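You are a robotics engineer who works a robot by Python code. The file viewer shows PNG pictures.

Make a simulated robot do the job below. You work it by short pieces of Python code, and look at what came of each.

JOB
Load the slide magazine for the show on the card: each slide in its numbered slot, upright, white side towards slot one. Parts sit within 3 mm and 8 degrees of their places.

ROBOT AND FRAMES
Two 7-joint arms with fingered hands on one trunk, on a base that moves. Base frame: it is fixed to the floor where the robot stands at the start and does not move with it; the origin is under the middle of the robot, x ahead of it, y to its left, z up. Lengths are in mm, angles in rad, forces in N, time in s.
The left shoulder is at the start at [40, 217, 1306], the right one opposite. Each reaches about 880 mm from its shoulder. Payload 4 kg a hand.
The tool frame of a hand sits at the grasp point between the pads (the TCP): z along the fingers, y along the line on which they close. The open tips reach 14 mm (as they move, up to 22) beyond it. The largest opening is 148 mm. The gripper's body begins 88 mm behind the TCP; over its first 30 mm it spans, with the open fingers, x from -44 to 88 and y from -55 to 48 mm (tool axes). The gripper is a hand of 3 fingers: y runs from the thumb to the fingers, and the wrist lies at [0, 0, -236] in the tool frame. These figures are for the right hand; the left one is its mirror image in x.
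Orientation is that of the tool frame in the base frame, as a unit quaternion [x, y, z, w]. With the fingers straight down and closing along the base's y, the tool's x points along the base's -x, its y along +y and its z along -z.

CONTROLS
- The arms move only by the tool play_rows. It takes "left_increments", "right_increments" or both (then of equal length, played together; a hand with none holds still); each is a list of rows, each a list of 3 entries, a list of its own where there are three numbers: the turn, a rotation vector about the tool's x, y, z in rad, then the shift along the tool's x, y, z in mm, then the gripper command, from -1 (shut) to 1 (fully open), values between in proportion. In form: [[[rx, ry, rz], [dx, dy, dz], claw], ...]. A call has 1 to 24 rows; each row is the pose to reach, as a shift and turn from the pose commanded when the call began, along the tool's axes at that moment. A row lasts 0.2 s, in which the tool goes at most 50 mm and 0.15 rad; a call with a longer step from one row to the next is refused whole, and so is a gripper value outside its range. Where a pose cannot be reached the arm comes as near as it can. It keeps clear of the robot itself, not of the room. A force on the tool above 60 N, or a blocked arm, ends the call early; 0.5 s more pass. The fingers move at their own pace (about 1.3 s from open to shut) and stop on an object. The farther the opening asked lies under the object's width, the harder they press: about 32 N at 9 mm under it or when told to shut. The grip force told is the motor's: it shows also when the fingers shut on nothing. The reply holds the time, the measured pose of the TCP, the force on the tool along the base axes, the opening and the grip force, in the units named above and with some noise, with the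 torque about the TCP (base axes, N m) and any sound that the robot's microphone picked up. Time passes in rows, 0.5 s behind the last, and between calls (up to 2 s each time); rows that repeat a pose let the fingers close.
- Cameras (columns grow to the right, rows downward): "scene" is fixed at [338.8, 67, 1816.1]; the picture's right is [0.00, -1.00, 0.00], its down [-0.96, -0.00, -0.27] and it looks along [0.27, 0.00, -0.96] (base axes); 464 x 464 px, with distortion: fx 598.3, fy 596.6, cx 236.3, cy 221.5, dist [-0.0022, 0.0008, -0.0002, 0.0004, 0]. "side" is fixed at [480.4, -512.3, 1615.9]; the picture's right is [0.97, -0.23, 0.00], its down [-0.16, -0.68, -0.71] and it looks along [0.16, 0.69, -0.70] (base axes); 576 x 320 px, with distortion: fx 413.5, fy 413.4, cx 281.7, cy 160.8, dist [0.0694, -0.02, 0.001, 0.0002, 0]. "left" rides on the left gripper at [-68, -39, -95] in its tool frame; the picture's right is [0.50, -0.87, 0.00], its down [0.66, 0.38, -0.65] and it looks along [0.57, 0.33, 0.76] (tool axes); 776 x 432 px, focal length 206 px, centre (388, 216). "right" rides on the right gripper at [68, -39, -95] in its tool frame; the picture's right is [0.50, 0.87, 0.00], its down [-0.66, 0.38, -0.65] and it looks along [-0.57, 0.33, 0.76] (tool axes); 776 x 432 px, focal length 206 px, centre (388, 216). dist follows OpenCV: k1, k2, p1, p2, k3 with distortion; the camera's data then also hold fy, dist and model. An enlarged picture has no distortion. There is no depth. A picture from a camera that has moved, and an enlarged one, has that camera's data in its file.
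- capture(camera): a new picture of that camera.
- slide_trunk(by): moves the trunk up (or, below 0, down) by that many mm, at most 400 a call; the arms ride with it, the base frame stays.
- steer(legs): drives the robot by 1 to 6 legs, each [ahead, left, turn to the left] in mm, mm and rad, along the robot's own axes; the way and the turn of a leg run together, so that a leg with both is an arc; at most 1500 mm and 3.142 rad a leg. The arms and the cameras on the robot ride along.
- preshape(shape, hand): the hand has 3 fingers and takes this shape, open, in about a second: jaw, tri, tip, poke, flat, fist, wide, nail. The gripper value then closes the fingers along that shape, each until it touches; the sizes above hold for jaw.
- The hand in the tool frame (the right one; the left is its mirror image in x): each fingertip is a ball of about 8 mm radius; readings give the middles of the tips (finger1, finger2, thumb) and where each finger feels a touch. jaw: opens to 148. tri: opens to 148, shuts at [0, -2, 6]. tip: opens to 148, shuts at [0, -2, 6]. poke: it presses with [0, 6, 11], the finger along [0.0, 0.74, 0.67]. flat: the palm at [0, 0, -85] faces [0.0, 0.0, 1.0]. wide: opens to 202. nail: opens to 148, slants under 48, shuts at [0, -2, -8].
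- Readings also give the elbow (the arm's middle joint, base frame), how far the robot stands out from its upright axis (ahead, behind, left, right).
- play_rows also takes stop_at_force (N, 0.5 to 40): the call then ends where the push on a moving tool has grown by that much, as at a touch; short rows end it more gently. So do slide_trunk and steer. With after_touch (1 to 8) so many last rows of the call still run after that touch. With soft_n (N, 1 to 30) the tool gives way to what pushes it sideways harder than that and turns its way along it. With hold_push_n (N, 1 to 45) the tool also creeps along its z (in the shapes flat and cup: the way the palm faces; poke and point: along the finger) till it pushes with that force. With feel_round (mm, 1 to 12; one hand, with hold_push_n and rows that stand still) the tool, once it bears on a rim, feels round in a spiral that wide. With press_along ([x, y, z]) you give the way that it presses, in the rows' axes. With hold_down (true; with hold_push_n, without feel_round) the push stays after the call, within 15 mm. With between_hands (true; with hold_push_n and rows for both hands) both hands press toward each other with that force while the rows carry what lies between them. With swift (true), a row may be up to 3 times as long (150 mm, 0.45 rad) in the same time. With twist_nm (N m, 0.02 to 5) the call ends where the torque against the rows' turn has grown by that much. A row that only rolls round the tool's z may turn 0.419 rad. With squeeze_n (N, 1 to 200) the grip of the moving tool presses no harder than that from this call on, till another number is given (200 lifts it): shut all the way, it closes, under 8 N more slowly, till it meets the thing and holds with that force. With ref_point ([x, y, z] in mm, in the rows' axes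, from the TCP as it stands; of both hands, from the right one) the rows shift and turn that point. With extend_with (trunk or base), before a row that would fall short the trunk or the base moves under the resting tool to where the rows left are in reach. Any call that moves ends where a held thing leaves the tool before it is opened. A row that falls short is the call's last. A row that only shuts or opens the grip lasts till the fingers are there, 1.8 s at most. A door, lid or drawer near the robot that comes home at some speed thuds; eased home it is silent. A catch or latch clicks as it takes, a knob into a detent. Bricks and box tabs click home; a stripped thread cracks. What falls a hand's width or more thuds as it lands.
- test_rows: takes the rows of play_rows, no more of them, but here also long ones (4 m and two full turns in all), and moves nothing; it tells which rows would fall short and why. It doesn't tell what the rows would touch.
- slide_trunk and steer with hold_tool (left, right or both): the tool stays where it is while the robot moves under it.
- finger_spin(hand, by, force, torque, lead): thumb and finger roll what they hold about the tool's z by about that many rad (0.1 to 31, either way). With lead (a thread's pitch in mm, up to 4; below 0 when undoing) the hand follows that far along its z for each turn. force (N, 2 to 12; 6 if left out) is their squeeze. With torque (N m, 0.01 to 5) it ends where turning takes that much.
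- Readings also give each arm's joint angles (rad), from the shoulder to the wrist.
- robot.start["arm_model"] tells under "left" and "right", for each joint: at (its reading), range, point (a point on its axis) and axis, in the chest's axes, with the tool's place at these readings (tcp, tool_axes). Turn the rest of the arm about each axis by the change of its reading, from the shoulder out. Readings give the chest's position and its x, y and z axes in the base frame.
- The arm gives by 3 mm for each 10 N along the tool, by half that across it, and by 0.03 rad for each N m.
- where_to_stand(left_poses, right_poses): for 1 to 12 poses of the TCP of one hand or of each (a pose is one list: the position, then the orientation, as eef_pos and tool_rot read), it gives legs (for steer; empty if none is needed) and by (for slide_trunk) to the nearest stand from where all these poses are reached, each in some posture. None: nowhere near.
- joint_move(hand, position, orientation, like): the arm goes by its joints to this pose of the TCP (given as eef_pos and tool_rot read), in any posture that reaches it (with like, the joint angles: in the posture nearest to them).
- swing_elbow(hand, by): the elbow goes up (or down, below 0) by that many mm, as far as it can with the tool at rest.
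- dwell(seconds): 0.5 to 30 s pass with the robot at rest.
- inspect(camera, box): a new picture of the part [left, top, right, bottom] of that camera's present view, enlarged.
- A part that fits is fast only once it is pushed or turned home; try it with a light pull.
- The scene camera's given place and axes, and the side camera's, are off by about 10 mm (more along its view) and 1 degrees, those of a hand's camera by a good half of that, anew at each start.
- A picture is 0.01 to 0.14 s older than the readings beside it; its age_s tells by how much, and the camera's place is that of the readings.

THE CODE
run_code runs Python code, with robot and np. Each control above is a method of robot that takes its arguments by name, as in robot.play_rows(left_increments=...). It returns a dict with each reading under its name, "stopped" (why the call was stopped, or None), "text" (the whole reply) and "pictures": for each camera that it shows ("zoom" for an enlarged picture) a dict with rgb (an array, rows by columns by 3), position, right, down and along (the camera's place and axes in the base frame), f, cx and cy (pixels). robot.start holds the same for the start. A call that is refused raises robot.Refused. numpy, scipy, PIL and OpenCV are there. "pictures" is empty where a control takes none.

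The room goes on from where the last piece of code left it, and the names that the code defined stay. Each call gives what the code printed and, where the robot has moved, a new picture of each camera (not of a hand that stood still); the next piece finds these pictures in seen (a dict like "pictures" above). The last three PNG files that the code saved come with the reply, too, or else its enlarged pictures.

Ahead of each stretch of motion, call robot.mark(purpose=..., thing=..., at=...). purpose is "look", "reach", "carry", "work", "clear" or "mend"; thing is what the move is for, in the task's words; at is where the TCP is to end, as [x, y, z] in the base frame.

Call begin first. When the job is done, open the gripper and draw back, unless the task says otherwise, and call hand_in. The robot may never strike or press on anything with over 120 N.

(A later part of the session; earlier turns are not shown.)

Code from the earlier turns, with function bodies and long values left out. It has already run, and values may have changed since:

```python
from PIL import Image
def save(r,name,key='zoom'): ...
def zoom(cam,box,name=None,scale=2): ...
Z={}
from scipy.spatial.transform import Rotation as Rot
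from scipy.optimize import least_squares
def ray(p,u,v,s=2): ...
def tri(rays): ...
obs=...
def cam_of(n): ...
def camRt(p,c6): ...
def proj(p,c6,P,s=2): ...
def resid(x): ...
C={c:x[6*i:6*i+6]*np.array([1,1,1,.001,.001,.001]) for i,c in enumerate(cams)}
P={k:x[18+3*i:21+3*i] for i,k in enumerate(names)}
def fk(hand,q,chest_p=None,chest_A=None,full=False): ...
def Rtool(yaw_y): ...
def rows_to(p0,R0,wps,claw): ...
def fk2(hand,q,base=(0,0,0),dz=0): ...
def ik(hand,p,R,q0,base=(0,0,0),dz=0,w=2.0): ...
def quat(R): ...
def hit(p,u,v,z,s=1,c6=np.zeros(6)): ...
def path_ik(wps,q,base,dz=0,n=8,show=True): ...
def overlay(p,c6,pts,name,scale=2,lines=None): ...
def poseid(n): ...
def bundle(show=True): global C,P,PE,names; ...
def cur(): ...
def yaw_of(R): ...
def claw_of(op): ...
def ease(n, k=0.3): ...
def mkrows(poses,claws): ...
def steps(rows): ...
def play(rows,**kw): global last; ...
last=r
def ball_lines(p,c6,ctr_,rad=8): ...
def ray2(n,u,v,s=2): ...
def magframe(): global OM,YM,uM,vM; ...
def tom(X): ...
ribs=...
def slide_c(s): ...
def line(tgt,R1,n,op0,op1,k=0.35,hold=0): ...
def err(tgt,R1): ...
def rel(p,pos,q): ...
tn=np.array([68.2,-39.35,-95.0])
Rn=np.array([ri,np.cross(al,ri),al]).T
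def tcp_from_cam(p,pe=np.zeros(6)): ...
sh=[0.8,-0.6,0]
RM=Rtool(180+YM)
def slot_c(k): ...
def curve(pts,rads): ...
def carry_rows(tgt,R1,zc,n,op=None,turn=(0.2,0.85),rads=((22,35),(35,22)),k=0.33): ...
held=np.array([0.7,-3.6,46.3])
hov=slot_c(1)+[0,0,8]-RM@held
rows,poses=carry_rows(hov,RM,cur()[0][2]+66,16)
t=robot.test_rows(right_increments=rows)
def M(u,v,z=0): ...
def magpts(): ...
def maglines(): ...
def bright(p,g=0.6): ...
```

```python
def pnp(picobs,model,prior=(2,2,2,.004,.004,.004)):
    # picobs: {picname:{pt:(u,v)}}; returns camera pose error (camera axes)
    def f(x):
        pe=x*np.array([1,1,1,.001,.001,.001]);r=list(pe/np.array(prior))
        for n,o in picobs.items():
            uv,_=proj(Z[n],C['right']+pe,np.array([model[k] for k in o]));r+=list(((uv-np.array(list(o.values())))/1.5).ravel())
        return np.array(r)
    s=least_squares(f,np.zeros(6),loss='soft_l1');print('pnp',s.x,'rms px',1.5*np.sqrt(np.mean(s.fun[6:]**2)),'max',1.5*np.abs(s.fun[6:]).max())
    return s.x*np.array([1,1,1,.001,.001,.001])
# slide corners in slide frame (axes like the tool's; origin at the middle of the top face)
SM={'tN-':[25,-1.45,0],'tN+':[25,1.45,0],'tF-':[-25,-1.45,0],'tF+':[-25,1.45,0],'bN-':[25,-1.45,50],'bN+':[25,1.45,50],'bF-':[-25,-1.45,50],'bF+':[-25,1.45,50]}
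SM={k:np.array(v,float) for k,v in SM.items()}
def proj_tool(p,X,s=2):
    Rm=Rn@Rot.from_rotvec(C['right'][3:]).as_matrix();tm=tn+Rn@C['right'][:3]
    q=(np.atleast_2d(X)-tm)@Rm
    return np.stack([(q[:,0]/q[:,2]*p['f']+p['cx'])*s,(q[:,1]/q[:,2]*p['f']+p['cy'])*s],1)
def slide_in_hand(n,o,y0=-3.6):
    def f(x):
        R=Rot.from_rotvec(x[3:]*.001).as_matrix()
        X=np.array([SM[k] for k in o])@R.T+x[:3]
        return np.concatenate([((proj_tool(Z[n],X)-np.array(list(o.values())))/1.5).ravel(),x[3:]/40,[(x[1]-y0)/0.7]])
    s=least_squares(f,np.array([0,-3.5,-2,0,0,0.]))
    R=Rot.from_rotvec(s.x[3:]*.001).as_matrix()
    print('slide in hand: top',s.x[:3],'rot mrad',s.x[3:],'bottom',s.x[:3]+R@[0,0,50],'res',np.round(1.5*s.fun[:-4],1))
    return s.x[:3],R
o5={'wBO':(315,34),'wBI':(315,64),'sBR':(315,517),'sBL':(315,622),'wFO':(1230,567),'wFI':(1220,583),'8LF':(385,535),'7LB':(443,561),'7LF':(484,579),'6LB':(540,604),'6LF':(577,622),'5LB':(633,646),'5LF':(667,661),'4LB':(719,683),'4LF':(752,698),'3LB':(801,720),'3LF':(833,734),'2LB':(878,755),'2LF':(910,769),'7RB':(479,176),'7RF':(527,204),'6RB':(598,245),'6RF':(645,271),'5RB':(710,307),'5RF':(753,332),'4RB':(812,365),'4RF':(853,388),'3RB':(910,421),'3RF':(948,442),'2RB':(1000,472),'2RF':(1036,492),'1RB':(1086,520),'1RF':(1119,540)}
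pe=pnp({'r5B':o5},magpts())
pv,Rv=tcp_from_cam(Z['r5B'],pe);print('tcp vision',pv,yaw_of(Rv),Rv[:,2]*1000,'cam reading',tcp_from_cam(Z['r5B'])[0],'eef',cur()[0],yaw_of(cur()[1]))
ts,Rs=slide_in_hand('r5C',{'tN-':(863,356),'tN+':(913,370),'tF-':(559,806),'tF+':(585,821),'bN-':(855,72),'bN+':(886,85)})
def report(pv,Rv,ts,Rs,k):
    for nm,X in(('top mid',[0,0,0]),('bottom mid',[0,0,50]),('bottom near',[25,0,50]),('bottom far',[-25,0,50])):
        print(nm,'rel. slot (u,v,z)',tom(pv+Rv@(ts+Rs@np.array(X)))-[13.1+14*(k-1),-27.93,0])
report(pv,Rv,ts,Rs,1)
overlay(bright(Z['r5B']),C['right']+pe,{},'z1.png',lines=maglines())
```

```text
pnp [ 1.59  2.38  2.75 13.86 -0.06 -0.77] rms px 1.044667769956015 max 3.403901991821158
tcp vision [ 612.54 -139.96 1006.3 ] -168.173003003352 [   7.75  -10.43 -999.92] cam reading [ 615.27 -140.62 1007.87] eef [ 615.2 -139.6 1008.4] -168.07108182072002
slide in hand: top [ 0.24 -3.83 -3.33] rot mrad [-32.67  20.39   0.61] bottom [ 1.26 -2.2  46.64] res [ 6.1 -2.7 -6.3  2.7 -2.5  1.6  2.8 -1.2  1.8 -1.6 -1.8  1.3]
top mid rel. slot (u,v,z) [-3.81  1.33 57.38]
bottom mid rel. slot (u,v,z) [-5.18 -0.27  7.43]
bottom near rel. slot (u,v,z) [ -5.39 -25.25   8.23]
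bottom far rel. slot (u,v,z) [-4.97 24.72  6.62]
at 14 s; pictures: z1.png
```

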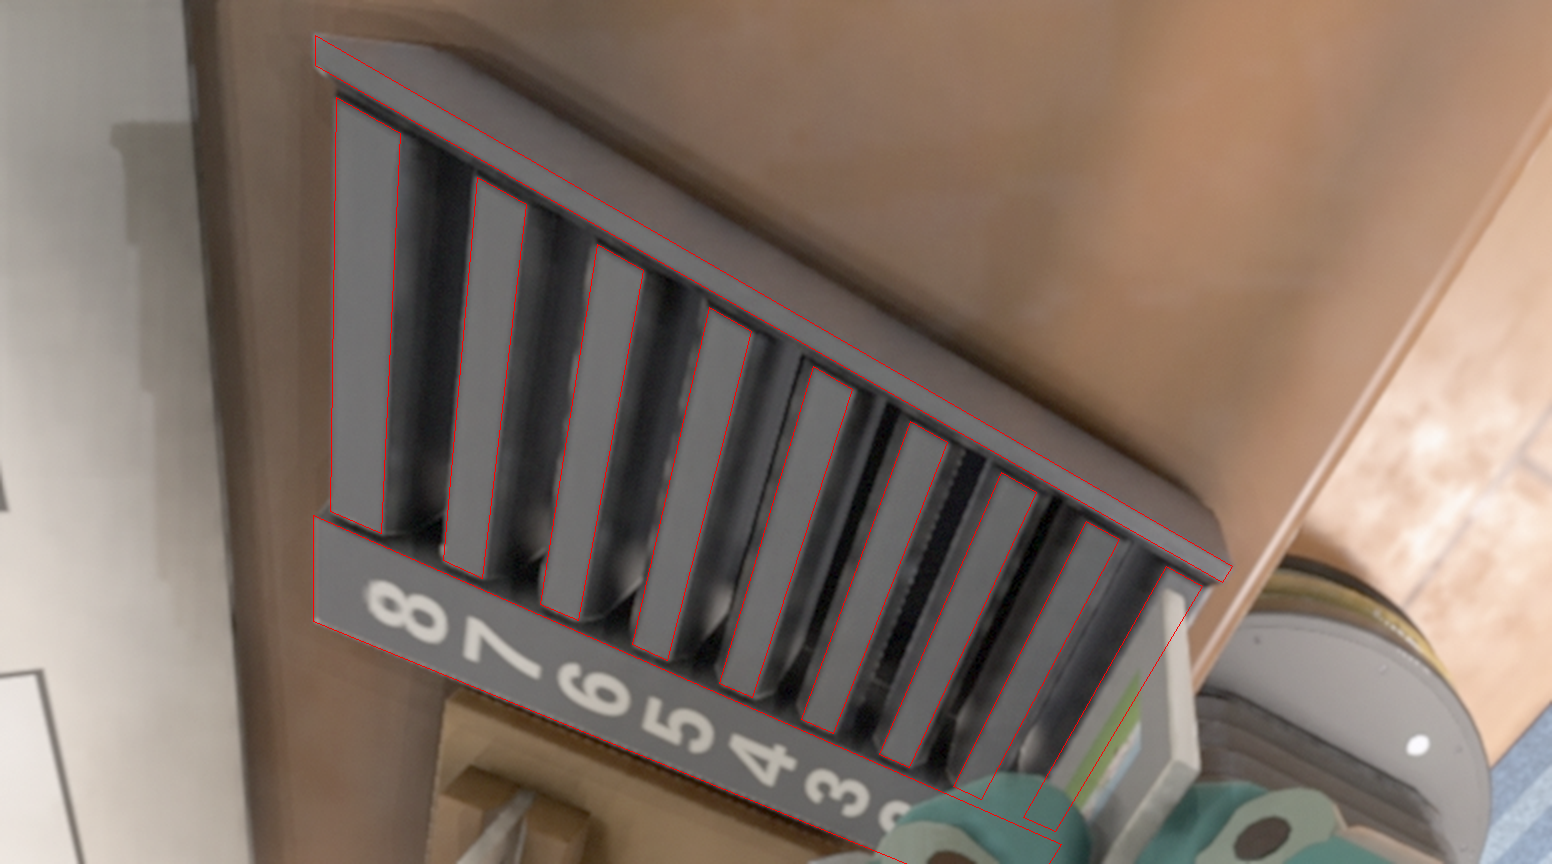

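```python
alias={'wBO':'wall_BO','wBI':'wall_BI','sBR':'strip_BR','sBL':'strip_BL','wFO':'wall_FO'}
for k,uv in o5.items():
    if k in alias: obs[alias[k]].append(('r5B',)+uv)
    elif k in('7LF','5LF','2LF','7RF','4RF','1RF'): obs['rib'+k]=list(ribs[k])+[('r5B',)+uv]
obs['held_bN+']=[('r5C',886,85),('s5',435,532)]
obs['held_bN-']=[('r5C',855,72),('s5',448,528)]
obs['held_tN+']=[('r5C',913,370),('s5',451,425)]
obs['held_tN-']=[('r5C',866,357),('s5',463,421)]
obs['wall_FO'].append(('s5',418,571));obs['wall_BO'].append(('s5',813,393))
obs['wall_FO'].append(('m3',844,579));obs['strip_FL'].append(('m3',138,721))
bundle(True);magframe();print(YM)
for k in P:
    if k.startswith(('held','rib')): print(k,tom(P[k]))
```

```text
[[  1.09  -0.1    6.89 -11.82   9.93 -11.77]
 [ -5.54  -3.34  -2.77  -3.32   4.33   3.82]
 [  0.91   1.06   4.27   3.88  -3.37  14.8 ]
 [ -0.42   0.05   0.26   0.22  -0.86   0.72]
 [  0.59   0.03  -0.29   0.69   0.15  -0.35]
 [  0.21   0.05  -0.17  -0.7   -0.31   1.34]
 [ -0.74  -0.05  -0.16  -0.05  -0.56  -0.19]
 [  0.14  -0.06   0.61   0.07   2.06  -0.85]] ['r0', 'r1', 'r2', 'r3', 'r5'] rms 0.6462276739516641
sd cam [0.64 2.61 3.07 1.61 1.95 2.05] sd pt0 [0.61 0.68 4.  ]
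dunes_BL [633.98 229.16 978.35] []
dunes_BR [643.8  180.25 978.4 ] []
dunes_FR [640.78 179.6  978.28] []
dunes_FL [631.18 228.38 978.37] []
orchard_BL [648.47 156.4  978.25] []
orchard_BR [658.09 107.53 978.54] []
orchard_FR [655.34 106.91 978.53] []
orchard_FL [645.72 155.84 978.39] []
meadow_BL [555.48 213.5  978.35] []
meadow_BR [565.3  164.66 978.33] []
meadow_FR [562.4  163.92 978.34] []
meadow_FL [552.7  212.9  978.38] []
farm_BL [598.84  -4.67 978.44] []
farm_BR [608.47 -53.6  978.37] []
farm_FR [605.73 -54.12 978.37] []
farm_FL [596.11  -5.25 978.44] []
lav_BL [677.34  10.94 978.37] []
lav_BR [687.17 -38.02 978.38] []
lav_FR [684.32 -38.6  978.38] []
lav_FL [674.67  10.46 978.37] []
harbour_BR [594.1   19.21 978.24] []
harbour_FR [591.24  18.62 978.26] []
strip_BL [719.81 -70.29 952.18] []
strip_BR [723.8  -87.99 952.2 ] []
strip_FL [598.77 -97.2  952.14] []
strip_FR [ 602.59 -114.87  952.15] []
mag_botFL [598.31 -97.31 927.71] [('sC', [-1.7, 2.7]), ('r0A', [0.3, 3.0])]
wall_BO [ 736.56 -145.45  952.15] []
wall_BI [ 735.96 -142.66  952.11] []
board_FR [592.55 -70.85 927.4 ] []
board_BR [705.41 -48.52 928.3 ] []
board_FL [534.15 223.37 927.67] [('r0B', [4.0, 0.2])]
card_BL [677.46 235.4  926.62] []
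farmblk_topFR [595.66 -57.24 939.63] [('sB', [3.0, -0.7])]
farmblk_botFR [595.33 -57.62 929.25] []
harbour_BL [584.39  68.09 978.29] []
card_BR [ 774.96 -174.6   924.44] []
cD_BR [722.17 101.27 951.17] [('hand', [-2.7, 2.1])]
cD_BL [697.68 203.95 951.36] []
cF_BL [728.98  73.21 950.19] []
wall_FO [ 615.42 -172.15  952.24] [('s5', [2.0, 4.9])]
harbour_FL [581.41  67.54 978.42] []
rib7LF [701.97 -94.61 951.91] []
rib5LF [ 674.73 -100.74  952.31] []
rib2LF [ 633.65 -109.89  952.82] []
rib7RF [ 713.23 -145.61  952.1 ] [('sC', [2.9, 1.3])]
rib4RF [ 672.32 -154.77  952.11] []
rib1RF [ 631.25 -163.89  952.11] []
held_bN+ [ 620.84 -166.13  961.95] []
held_bN- [ 624.01 -165.4   962.77] []
held_tN+ [ 622.28 -165.07 1011.72] []
held_tN- [ 625.46 -163.96 1012.14] [('s5', [-0.8, -2.9])]
dunes 49.89 11.35 [638.89 204.71 978.38]
orchard 49.81 11.14 [653.28 131.97 978.39]
meadow 49.82 11.37 [560.39 189.08 978.34]
farm 49.87 11.13 [603.66 -29.14 978.41]
lav 49.94 11.36 [682.25 -13.54 978.37]
harbour 49.84 11.24 [589.25  43.65 978.26]
12.489942502596016
rib7LF [101.41  -1.71  -0.24]
rib5LF [73.49 -1.8   0.16]
rib2LF [31.41 -1.85  0.68]
rib7RF [101.38 -53.93  -0.05]
rib4RF [ 59.45 -54.04  -0.04]
rib1RF [ 17.38 -54.05  -0.04]
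held_bN+ [  6.73 -53.99   9.8 ]
held_bN- [  9.99 -53.96  10.62]
held_tN+ [  8.37 -53.27  59.57]
held_tN- [ 11.72 -52.87  59.99]
at 14 s; pictures: none, as the robot has not moved
```

```python
for k in SM: SM[k][1]=np.sign(SM[k][1])*1.6
print('in rack');slide_in_hand('r4A',{'tN-':(843,253),'tN+':(873,264),'tF-':(617,582),'tF+':(640,592),'bN-':(828,55),'bN+':(846,62)})
ts,Rs=slide_in_hand('r5C',{'tN-':(866,357),'tN+':(913,370),'tF-':(559,806),'tF+':(585,821),'bN-':(855,72),'bN+':(886,85)})
pe=pnp({'r5B':o5},magpts())
pv,Rv=tcp_from_cam(Z['r5B'],pe);print(pv,Rv[:,2]*1000,yaw_of(Rv));report(pv,Rv,ts,Rs,1)
RM=Rtool(180+YM);ZM=OM[2]
def align_rows(pv,Rv,ts,Rs,k,zb,n=3,gain=(1,0.5,1)):
    # wanted: slide square to the magazine with its lower edge zb above the rib tops
    rv=Rot.from_matrix((Rv@Rs).T@RM).as_rotvec()*np.array(gain)
    dR=Rot.from_rotvec(rv).as_matrix()
    b=ts+Rs@np.array([0,0,50.])
    want=Rv.T@(slot_c(k)+[0,0,zb]-pv)
    d=want-dR@b
    print('turn',rv*1000,'shift',d)
    return [[(rv*s).tolist(),(d*s).tolist(),-1] for s in ease(n,0.4)],rv,d
rows,rv,d=align_rows(pv,Rv,ts,Rs,1,3.0)
```

```text
in rack
slide in hand: top [-0.26 -3.5  -2.81] rot mrad [-18.65   2.82   1.07] bottom [-0.12 -2.56 47.18] res [ 0.2 -2.1 -0.2  2.2 -0.8  0.2  1.1 -0.3 -2.  -2.7  1.7  2.8]
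slide in hand: top [-0.33 -3.46 -2.77] rot mrad [-29.63  20.01  -1.37] bottom [ 0.67 -1.98 47.2 ] res [ 2.7 -4.2 -2.9  4.3 -4.   0.8  4.5 -0.8  0.3 -2.3 -0.5  2.3]
pnp [ 0.51  1.89  1.87 13.81 -0.55 -0.09] rms px 1.0409926916034378 max 3.3541472944393718
[ 614.02 -139.91 1006.66] [   7.69  -10.44 -999.92] -168.22084332262193
top mid rel. slot (u,v,z) [-3.9   1.34 57.3 ]
bottom mid rel. slot (u,v,z) [-5.13 -0.23  7.34]
bottom near rel. slot (u,v,z) [ -5.41 -25.22   8.14]
bottom far rel. slot (u,v,z) [-4.86 24.75  6.55]
turn [ 24.44 -15.82 -11.29] shift [ 0.43 -3.95  4.43]
at 14 s; pictures: none, as the robot has not moved
```

```python
def pnp(picobs,model,prior=(3,3,3,.0005,.0005,.0005)):
    p=Z[list(picobs)[0]];R,o=camRt(p,C['right'])
    zc=R.T@np.array([0,0,1.])
    def pe_of(x): return np.concatenate([x[:3],zc*x[3]*.001])
    def f(x):
        r=[x[3]/4]
        for n,o in picobs.items():
            uv,_=proj(Z[n],C['right']+pe_of(x),np.array([model[k] for k in o]));r+=list(((uv-np.array(list(o.values())))/1.5).ravel())
        return np.array(r)
    s=least_squares(f,np.zeros(4),loss='soft_l1');print('pnp',s.x,'rms px',1.5*np.sqrt(np.mean(s.fun[1:]**2)),'max',1.5*np.abs(s.fun[1:]).max())
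    return pe_of(s.x)
pe=pnp({'r5B':o5},magpts())
pv,Rv=tcp_from_cam(Z['r5B'],pe);print(pv,Rv[:,2]*1000,yaw_of(Rv));report(pv,Rv,ts,Rs,1)
rows,rv,d=align_rows(pv,Rv,ts,Rs,1,3.5,gain=(1,0.8,1))
robot.mark(purpose='carry',thing='Orchard slide into slot 1',at=(slot_c(1)+[0,0,23]-3.4*uM).tolist())
play(rows)
Z['r6B']=zoom('right',[200,10,430,200])
Image.fromarray(bright(Z['r6B'])['rgb']).resize((1552,864),Image.LANCZOS).save('z1.png')
Z['r6C']=zoom('right',[345,130,435,245],'z2.png')
Z['s6']=zoom('side',[295,245,365,295],'z3.png')
```

```text
pnp [ 0.39 -0.04  0.76  1.27] rms px 1.4645454614845028 max 3.286712690833383
[ 614.6  -140.59 1007.27] [   -1.8     -0.39 -1000.  ] -168.13719156554157
top mid rel. slot (u,v,z) [-3.47  0.52 57.89]
bottom mid rel. slot (u,v,z) [-5.05 -0.46  7.93]
bottom near rel. slot (u,v,z) [ -5.28 -25.46   8.43]
bottom far rel. slot (u,v,z) [-4.82 24.53  7.43]
turn [ 31.58 -15.88  -9.56] shift [ 0.26 -3.56  4.5 ]
clock: 15.5
right_eef_pos: [619.2, -139.7, 1002.4]
right_tool_rot: [0.78, -0.626, 0.003, -0.017]
right_contact_force: [0.1, -0.5, -0.2]
right_moment: [0.01, -0.01, -0.01]
right_opening: 1.9
right_finger_force: 10.4
right_shape: jaw
right_fingertips: [[5.9, 5.0, 5.9], [-6.0, 5.0, 4.7], [0.0, -8.9, 5.6]]
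right_touch: [[3.4, 2.0, 4.8], [-2.5, 2.4, 4.6], [-0.2, -4.5, 5.7]]
right_joint angles: [1.705, 1.297, -1.953, 2.053, -2.121, 1.538, 0.316]
right_elbow: [433.7, -351.9, 1309.2]
right joints allow a turn about the tool's z of: [2.793, -3.316]
robot x, y, heading: [150.2, 160.6, 0.218]
chest position: [153.2, 160.5, 1303.5]
at 15 s; pictures: scene, right, side, z1.png, z2.png, z3.png
```

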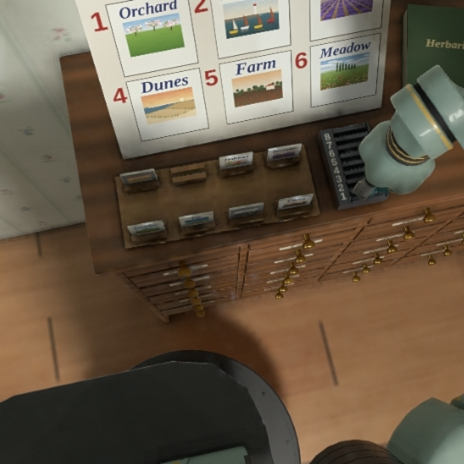

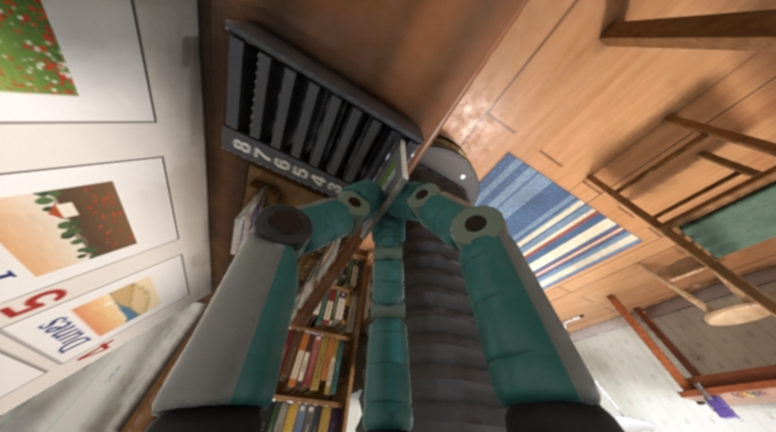

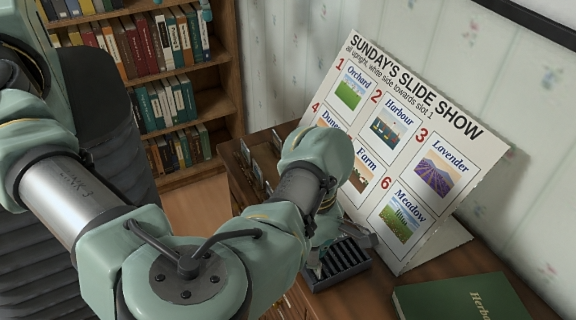

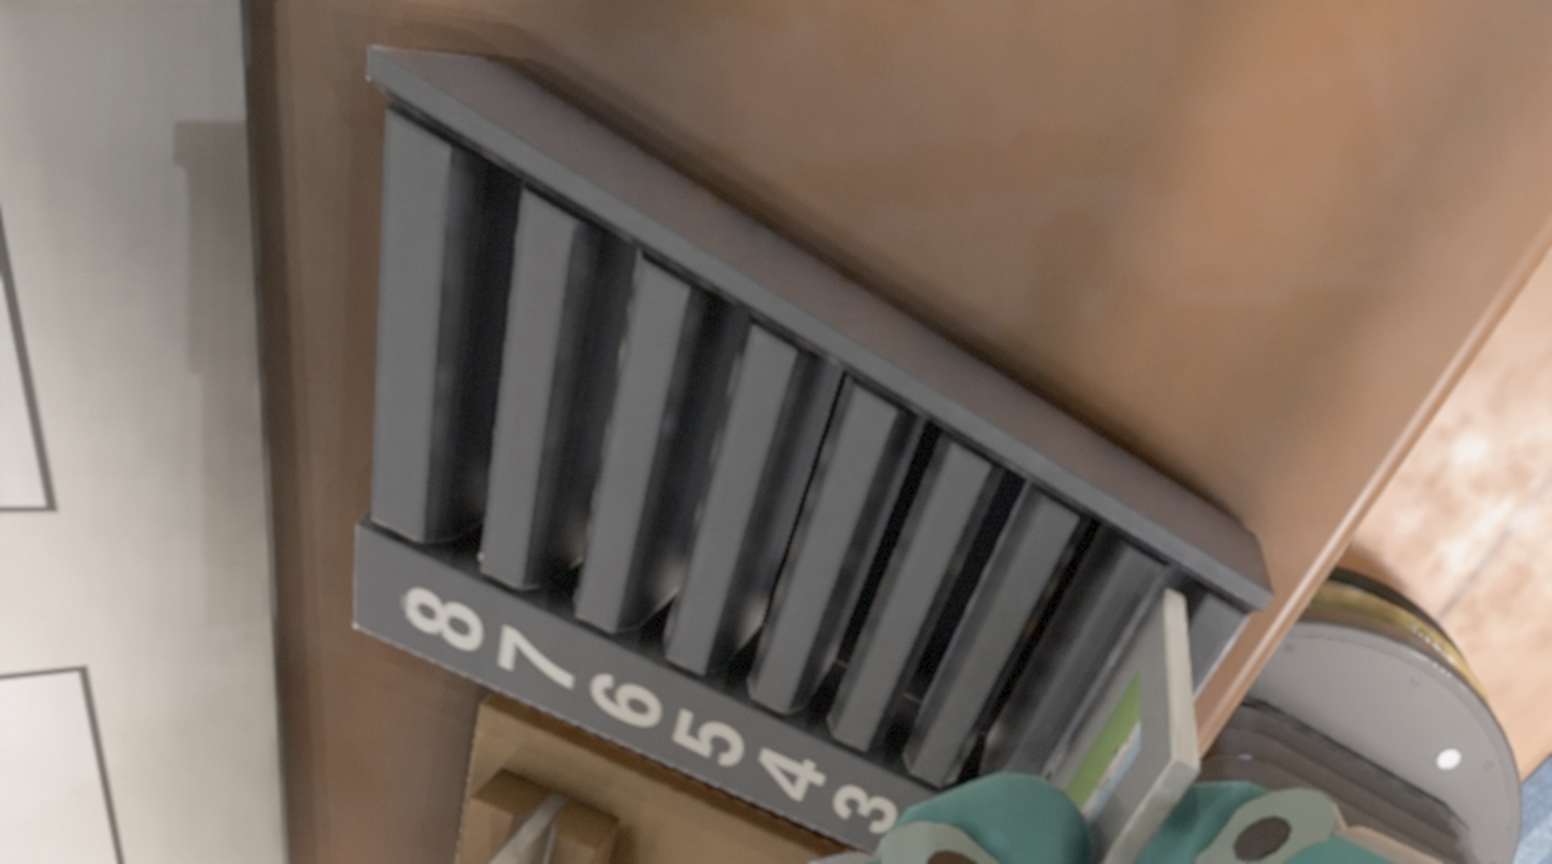

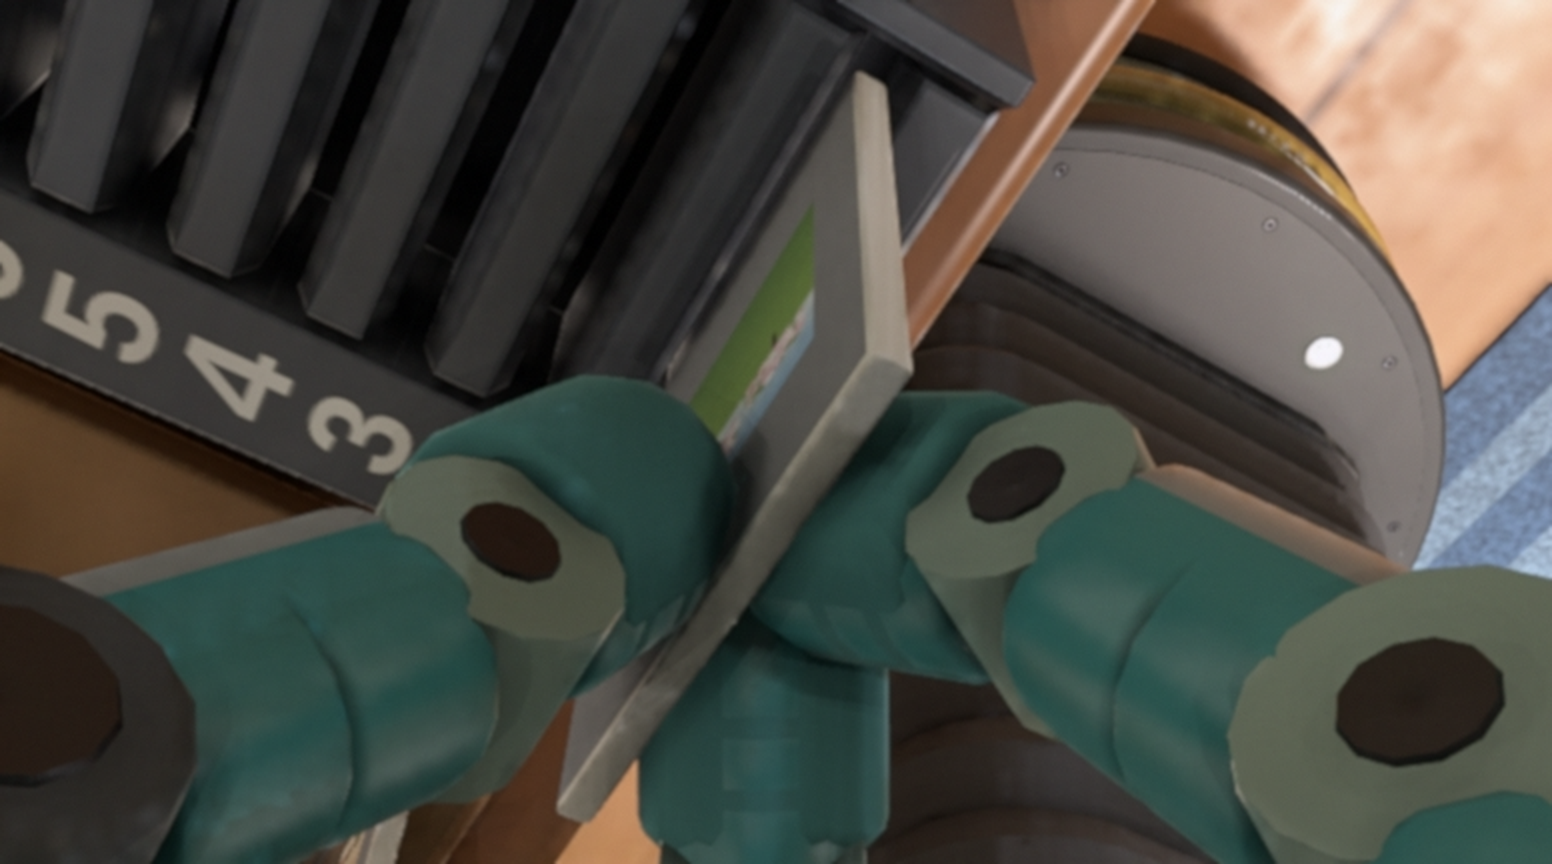

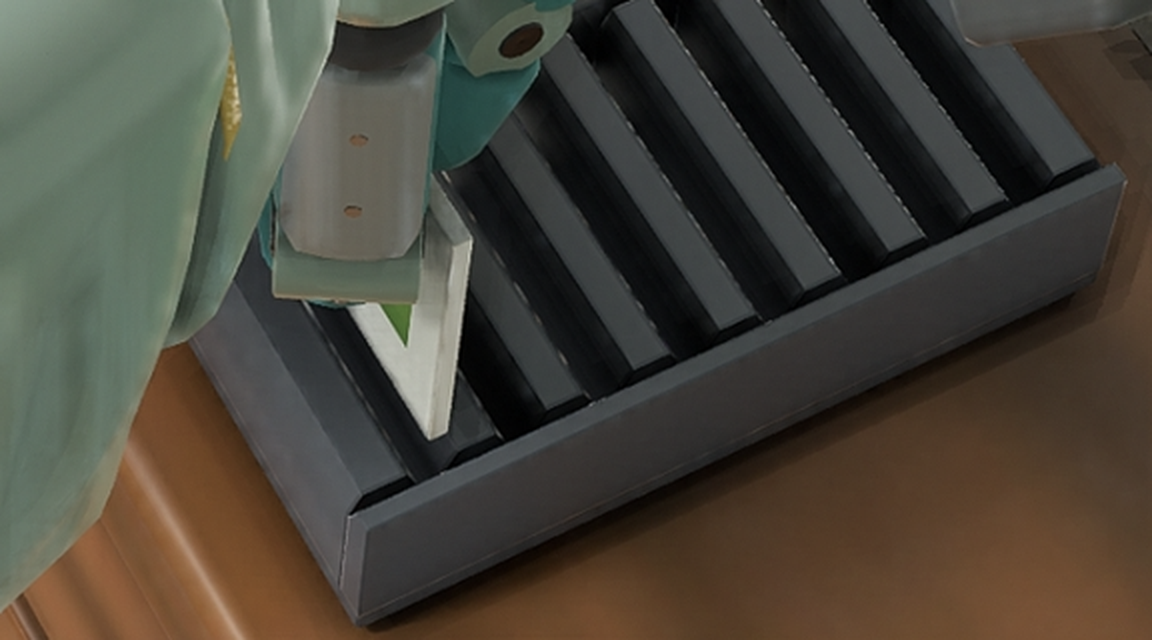

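```python
o6={'wBO':(370,45),'wBI':(368,77),'sBR':(358,524),'sBL':(355,627),'wFO':(1272,592),'wFI':(1261,608),'8LF':(424,541),'7LB':(483,570),'7LF':(525,588),'6LB':(578,616),'6LF':(615,632),'5LB':(668,659),'5LF':(704,675),'4LB':(754,698),'4LF':(786,713),'3LB':(834,736),'3LF':(866,751),'2LB':(911,772),'2LF':(943,787),'7RB':(527,189),'7RF':(578,219),'6RB':(645,259),'6RF':(691,286),'5RB':(756,324),'5RF':(799,350),'4RB':(858,383),'4RF':(898,408),'3RB':(953,441),'3RF':(991,464),'2RB':(1044,494),'2RF':(1080,516)}
pe=pnp({'r6B':o6},magpts());PE['r6']=pe
pv,Rv=tcp_from_cam(Z['r6B'],pe);print(pv,Rv[:,2]*1000,yaw_of(Rv),cur()[0]);report(pv,Rv,ts,Rs,1)
for a_,b_ in ((('r6C',886,85),('s6',430,440)),(('r6C',855,72),('s6',447,434)),(('r6C',913,370),('s6',454,246)),(('r6C',866,357),('s6',472,239))):
    X,e=tri([ray2(*a_),ray2(*b_)]);print(tom(X)-[13.1,-27.93,0],np.round(e,2))
print(proj(Z['s6'],C['side'],np.array([magpts()[k] for k in('wFO','wBO','0RB','2RF','2RB')]))[0])
```

```text
pnp [ 0.42 -0.15  0.52 -1.81] rms px 1.465332615561607 max 4.706474525799877
[ 618.98 -139.15 1002.23] [  25.94   24.81 -999.36] -167.66240998524512 [ 619.2 -139.7 1002.4]
top mid rel. slot (u,v,z) [ 1.03  0.96 52.96]
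bottom mid rel. slot (u,v,z) [1.08 0.89 2.96]
bottom near rel. slot (u,v,z) [  1.05 -24.11   3.  ]
bottom far rel. slot (u,v,z) [ 1.11 25.89  2.93]
[ -0.09 -24.88   4.51] [0.11 0.11]
[  2.77 -24.4    3.47] [0.33 0.33]
[ -0.12 -25.05  54.27] [0.03 0.03]
[  2.83 -24.39  53.52] [0.4 0.4]
[[ 365.91  530.09]
 [1123.49  178.72]
 [ 405.29  474.59]
 [ 546.35  409.52]
 [ 581.2   393.45]]
at 15 s; pictures: none, as the robot has not moved
```

```python
def down_rows(zs,lat,claw=-1):
    p0,R0=cur()
    return [[[0,0,0],(R0.T@(lat*min(1,(i+1)/2)+np.array([0,0,-z]))).tolist(),claw] for i,z in enumerate(zs)]
zstart=cur()[0][2]
play(down_rows([1.5,4.5,9,13.5,18,21.5,24,25.5,26.5,27.5,28.5,29.5,30.5],-1.1*uM-0.5*vM),stop_at_force=3)
print(last['stopped'],zstart-cur()[0][2])
Z['r7C']=zoom('right',[345,130,435,245],'z2.png')
Z['s7']=zoom('side',[295,245,365,295],'z3.png')
```

```text
clock: 18.4
right_eef_pos: [618.4, -139.2, 973.1]
right_tool_rot: [0.78, -0.626, 0.003, -0.018]
right_contact_force: [-0.2, 0.3, 3.3]
right_moment: [0.01, -0.04, -0.04]
right_opening: 1.9
right_finger_force: 10.2
right_shape: jaw
right_fingertips: [[5.9, 5.0, 5.9], [-6.0, 5.0, 4.7], [0.0, -8.9, 5.6]]
right_touch: [-, [-3.5, 1.9, 4.4], [-0.3, -3.4, 6.6]]
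right_joint angles: [1.627, 1.283, -1.96, 2.033, -2.142, 1.454, 0.358]
right_elbow: [437.7, -347.7, 1299.5]
right joints allow a turn about the tool's z of: [2.618, -3.491]
robot x, y, heading: [150.2, 160.6, 0.218]
chest position: [153.0, 160.6, 1303.5]
None 29.299999999999955
at 18 s; pictures: scene, right, side, z2.png, z3.png
```

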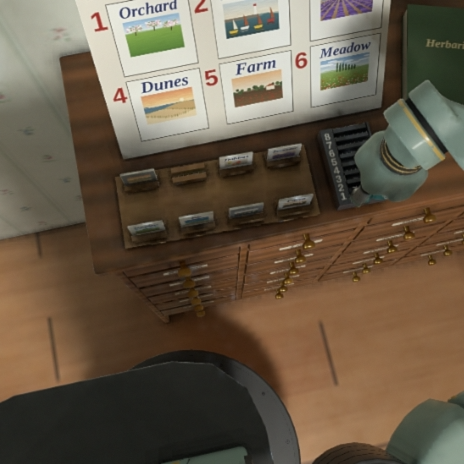

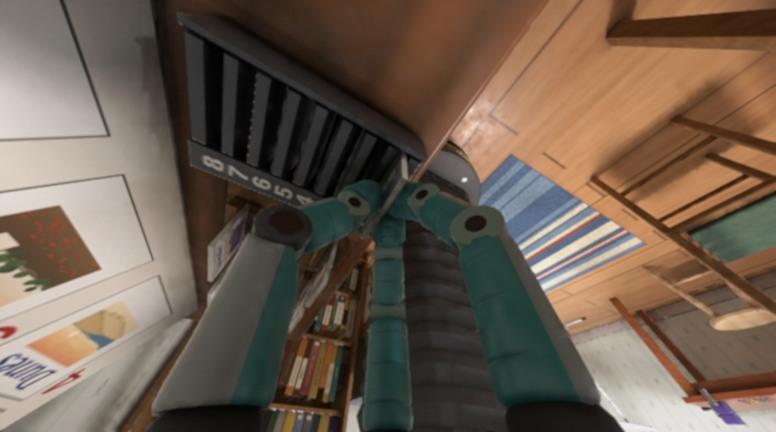

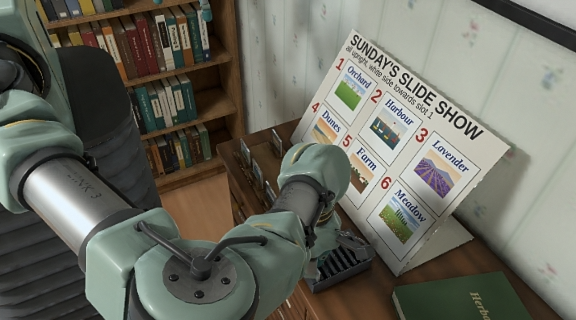

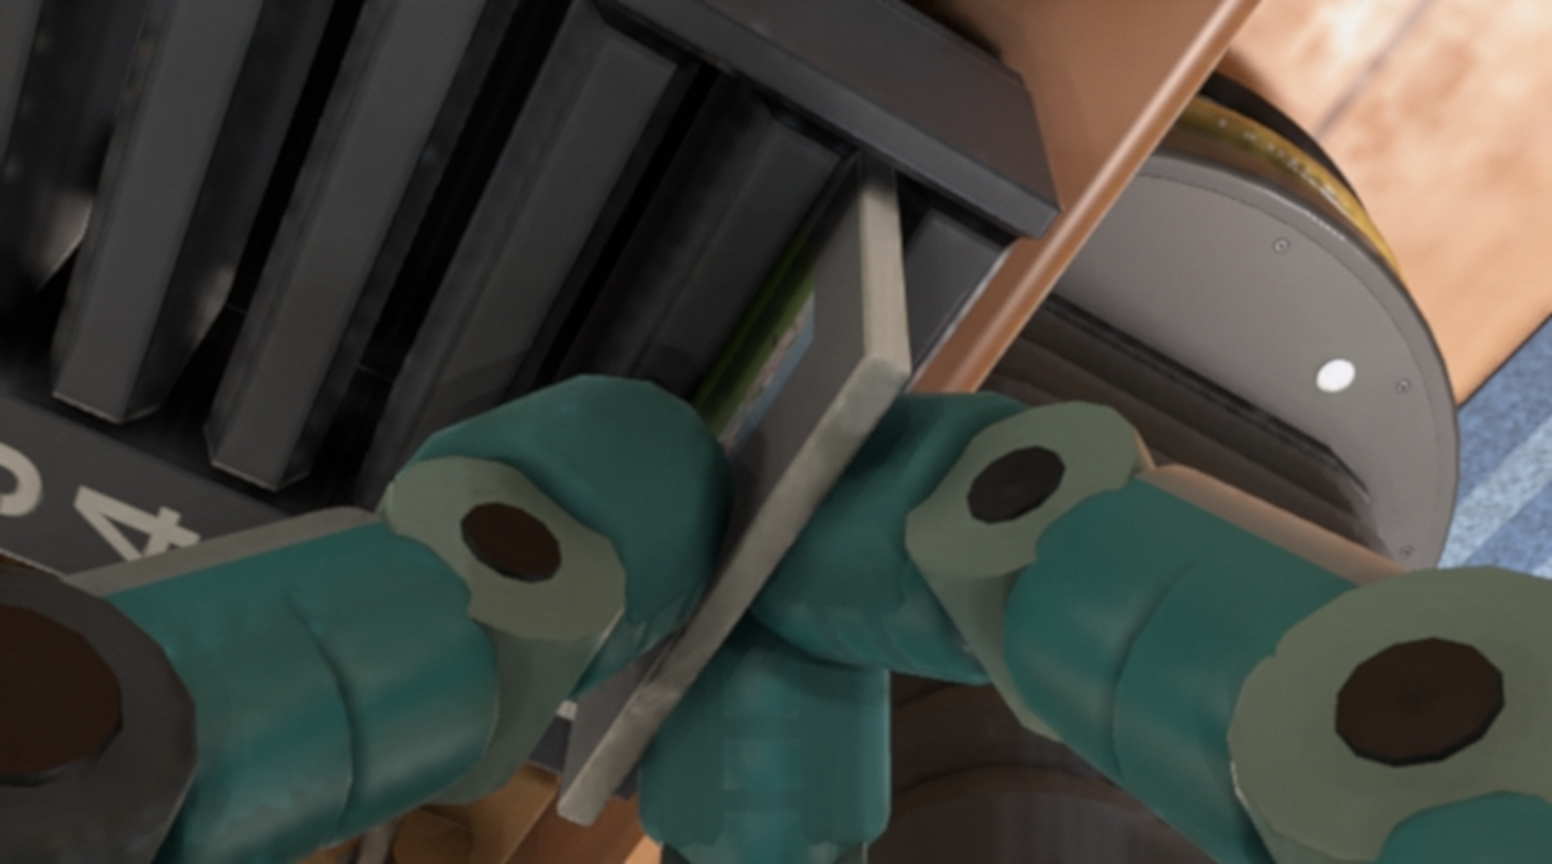

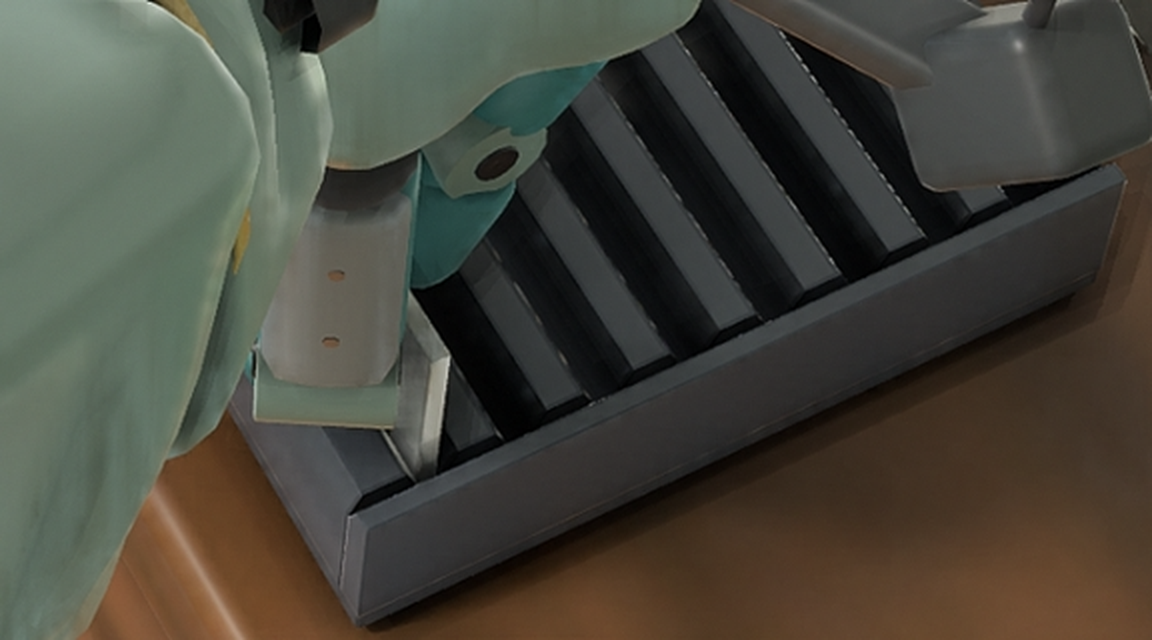

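```python
YR=11.25
uR=np.array([np.cos(np.radians(YR)),np.sin(np.radians(YR)),0]);vR=np.array([-uR[1],uR[0],0])
RB=Rtool(180+YR);RA=Rtool(YR)
ZT=978.35
def slide_c(s):
    c=(P[s+'_BL']+P[s+'_BR'])/2-1.5*uR;c[2]=ZT;return c
def transit(tgt,yaw1,zc,n,op0,op1,nlift=2,lift=22,yaw0=None,hold=0,claw=None):
    # straight up first, then an arc over to tgt while turning; returns rows
    p0,R0=cur();y0=yaw_of(R0)%360 if yaw0 is None else yaw0
    tilt=Rot.from_matrix(R0@Rtool(y0).T).as_rotvec()
    poses=[];cl=[]
    for i in range(nlift):
        s=((i+1)/nlift)**1.6
        poses.append((p0+[0,0,lift*s],R0));cl.append(op0+(op1-op0)*s*0.5)
    a=p0+[0,0,lift]
    f,Lp=curve([a,[a[0],a[1],zc],[tgt[0],tgt[1],zc],tgt],((zc-a[2],30),(30,zc-tgt[2])))
    m=n-nlift-hold;ss=ease(m,0.3)
    dy=np.radians(abs(yaw1-y0));sr=ease(m,0.3)
    for kk in (0.3,0.2,0.12,0.08,0.05,0.03,0.001):
        sr=ease(m,kk)
        if np.diff(np.concatenate([[0],sr])).max()*dy<0.1485: break
    for s,r_ in zip(ss,sr):
        poses.append((f(s),Rot.from_rotvec(tilt*(1-r_)).as_matrix()@Rtool(y0+(yaw1-y0)*r_)));cl.append(op0+(op1-op0)*min(1,0.5+s))
    poses+=[poses[-1]]*hold;cl+=[cl[-1]]*hold
    return mkrows(poses,[claw_of(c) if claw is None else claw for c in cl]),poses
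robot.mark(purpose='clear',thing='Orchard slide in slot 1',at=cur()[0].tolist())
play([[[0,0,0],[0,0,-0.5],claw_of(16)]]*1+[[[0,0,0],[0,0,-0.5],claw_of(16)]])
g=slide_c('harbour')+3.5*uR
hov=g+[0,0,22]
rows,poses=transit(hov,360+YR,1015,24,16,28)
print(steps(rows));t=robot.test_rows(right_increments=rows);print(t['text'])
Z['r8C']=zoom('right',[345,130,435,245],'z2.png')
```

```text
clock: 19.9
right_eef_pos: [617.9, -139.4, 973.0]
right_tool_rot: [0.779, -0.626, 0.003, -0.017]
right_contact_force: [0.0, -0.1, -0.5]
right_moment: [0.02, 0.02, 0.02]
right_opening: 16.4
right_finger_force: 0.1
right_shape: jaw
right_fingertips: [[12.8, 7.7, 5.8], [-14.2, 7.4, 6.4], [-0.2, -16.4, 5.9]]
right_joint angles: [1.625, 1.283, -1.962, 2.032, -2.143, 1.45, 0.358]
right_elbow: [437.7, -348.3, 1299.1]
right joints allow a turn about the tool's z of: [2.618, -3.491]
robot x, y, heading: [150.2, 160.6, 0.218]
chest position: [153.2, 160.4, 1303.5]
(0.146, np.float64(14.7))
every row is in reach
right fingertips at the last pose, as now bent (base frame): [[597.0, 58.0, 994.0], [603.0, 32.0, 994.0], [576.0, 41.0, 995.0]]
at 20 s; pictures: scene, right, side, z2.png
```

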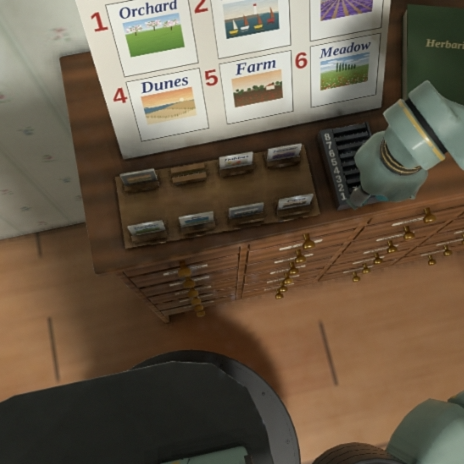

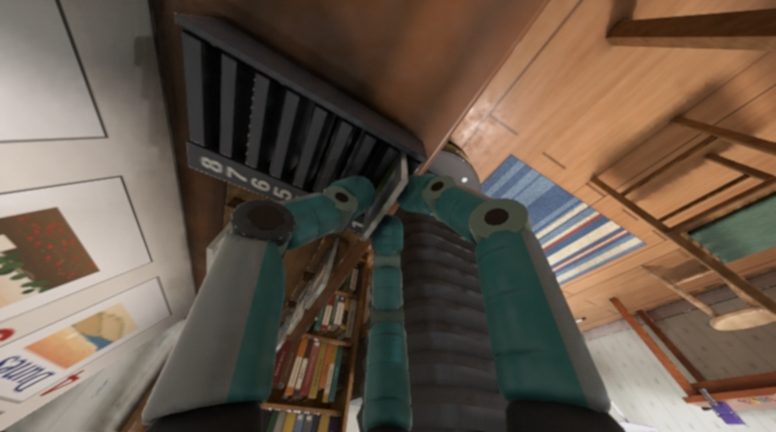

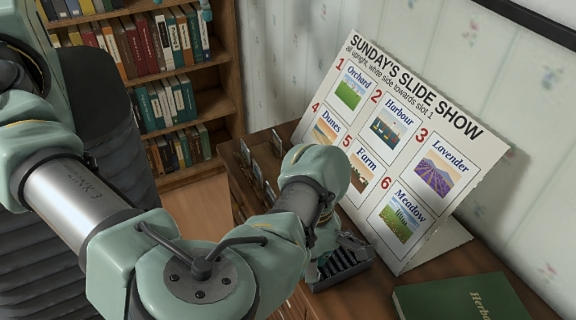

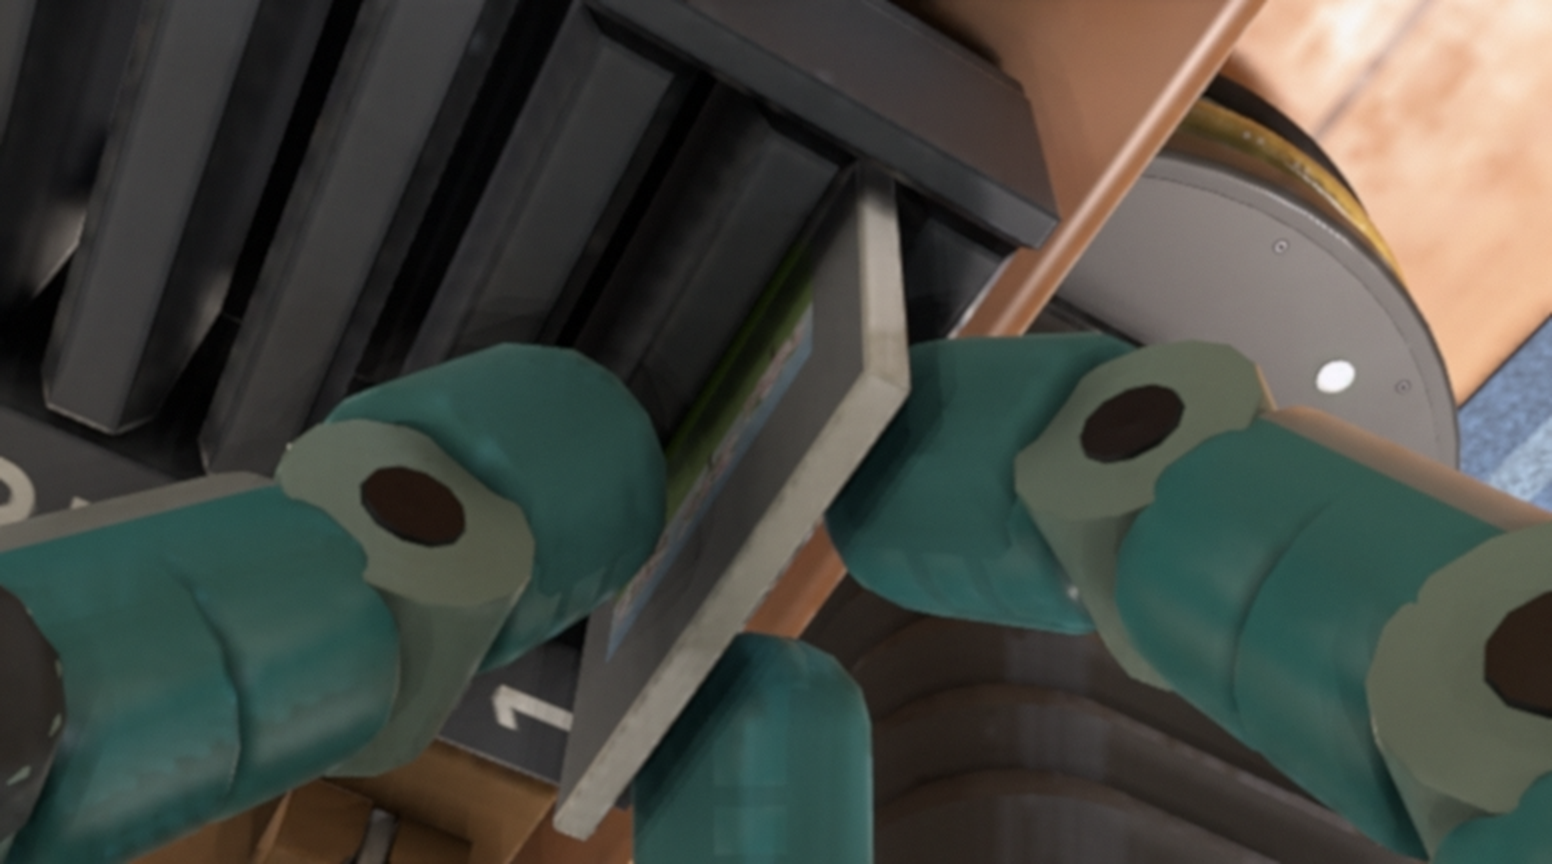

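```python
robot.mark(purpose='reach',thing='Harbour slide',at=g.tolist())
play(rows);err(hov,RA)
Z['r9C']=zoom('right',[335,110,445,250],'z1.png')
Z['s9']=zoom('side',[282,222,392,296],'z2.png')
print({k:np.round(proj(Z['r9C'],C['right'],P[k])[0][0]).tolist() for k in P if k.startswith('harb')})
```

```text
clock: 25.9
right_eef_pos: [591.1, 43.3, 998.9]
right_tool_rot: [0.634, 0.773, 0.001, 0.002]
right_contact_force: [0.4, 0.6, 0.0]
right_moment: [0.01, 0.03, 0.0]
right_opening: 29.4
right_finger_force: 0.0
right_shape: jaw
right_fingertips: [[19.0, 10.8, 6.4], [-18.5, 11.5, 6.3], [-0.2, -22.4, 6.0]]
right_joint angles: [1.84, 0.747, -2.178, 2.155, -2.012, 1.311, -2.121]
right_elbow: [558.2, -209.0, 1359.0]
right joints allow a turn about the tool's z of: [5.76, -0.873]
robot x, y, heading: [150.2, 160.6, 0.218]
chest position: [154.0, 159.9, 1302.4]
err u,v,z [-0.25 -0.7  -1.45] rot(base) mrad [-1.  -4.4  0.6]
{'harbour_BR': [659.0, 631.0], 'harbour_FR': [636.0, 622.0], 'harbour_BL': [894.0, 273.0], 'harbour_FL': [867.0, 259.0]}
at 26 s; pictures: scene, right, side, z1.png, z2.png
```

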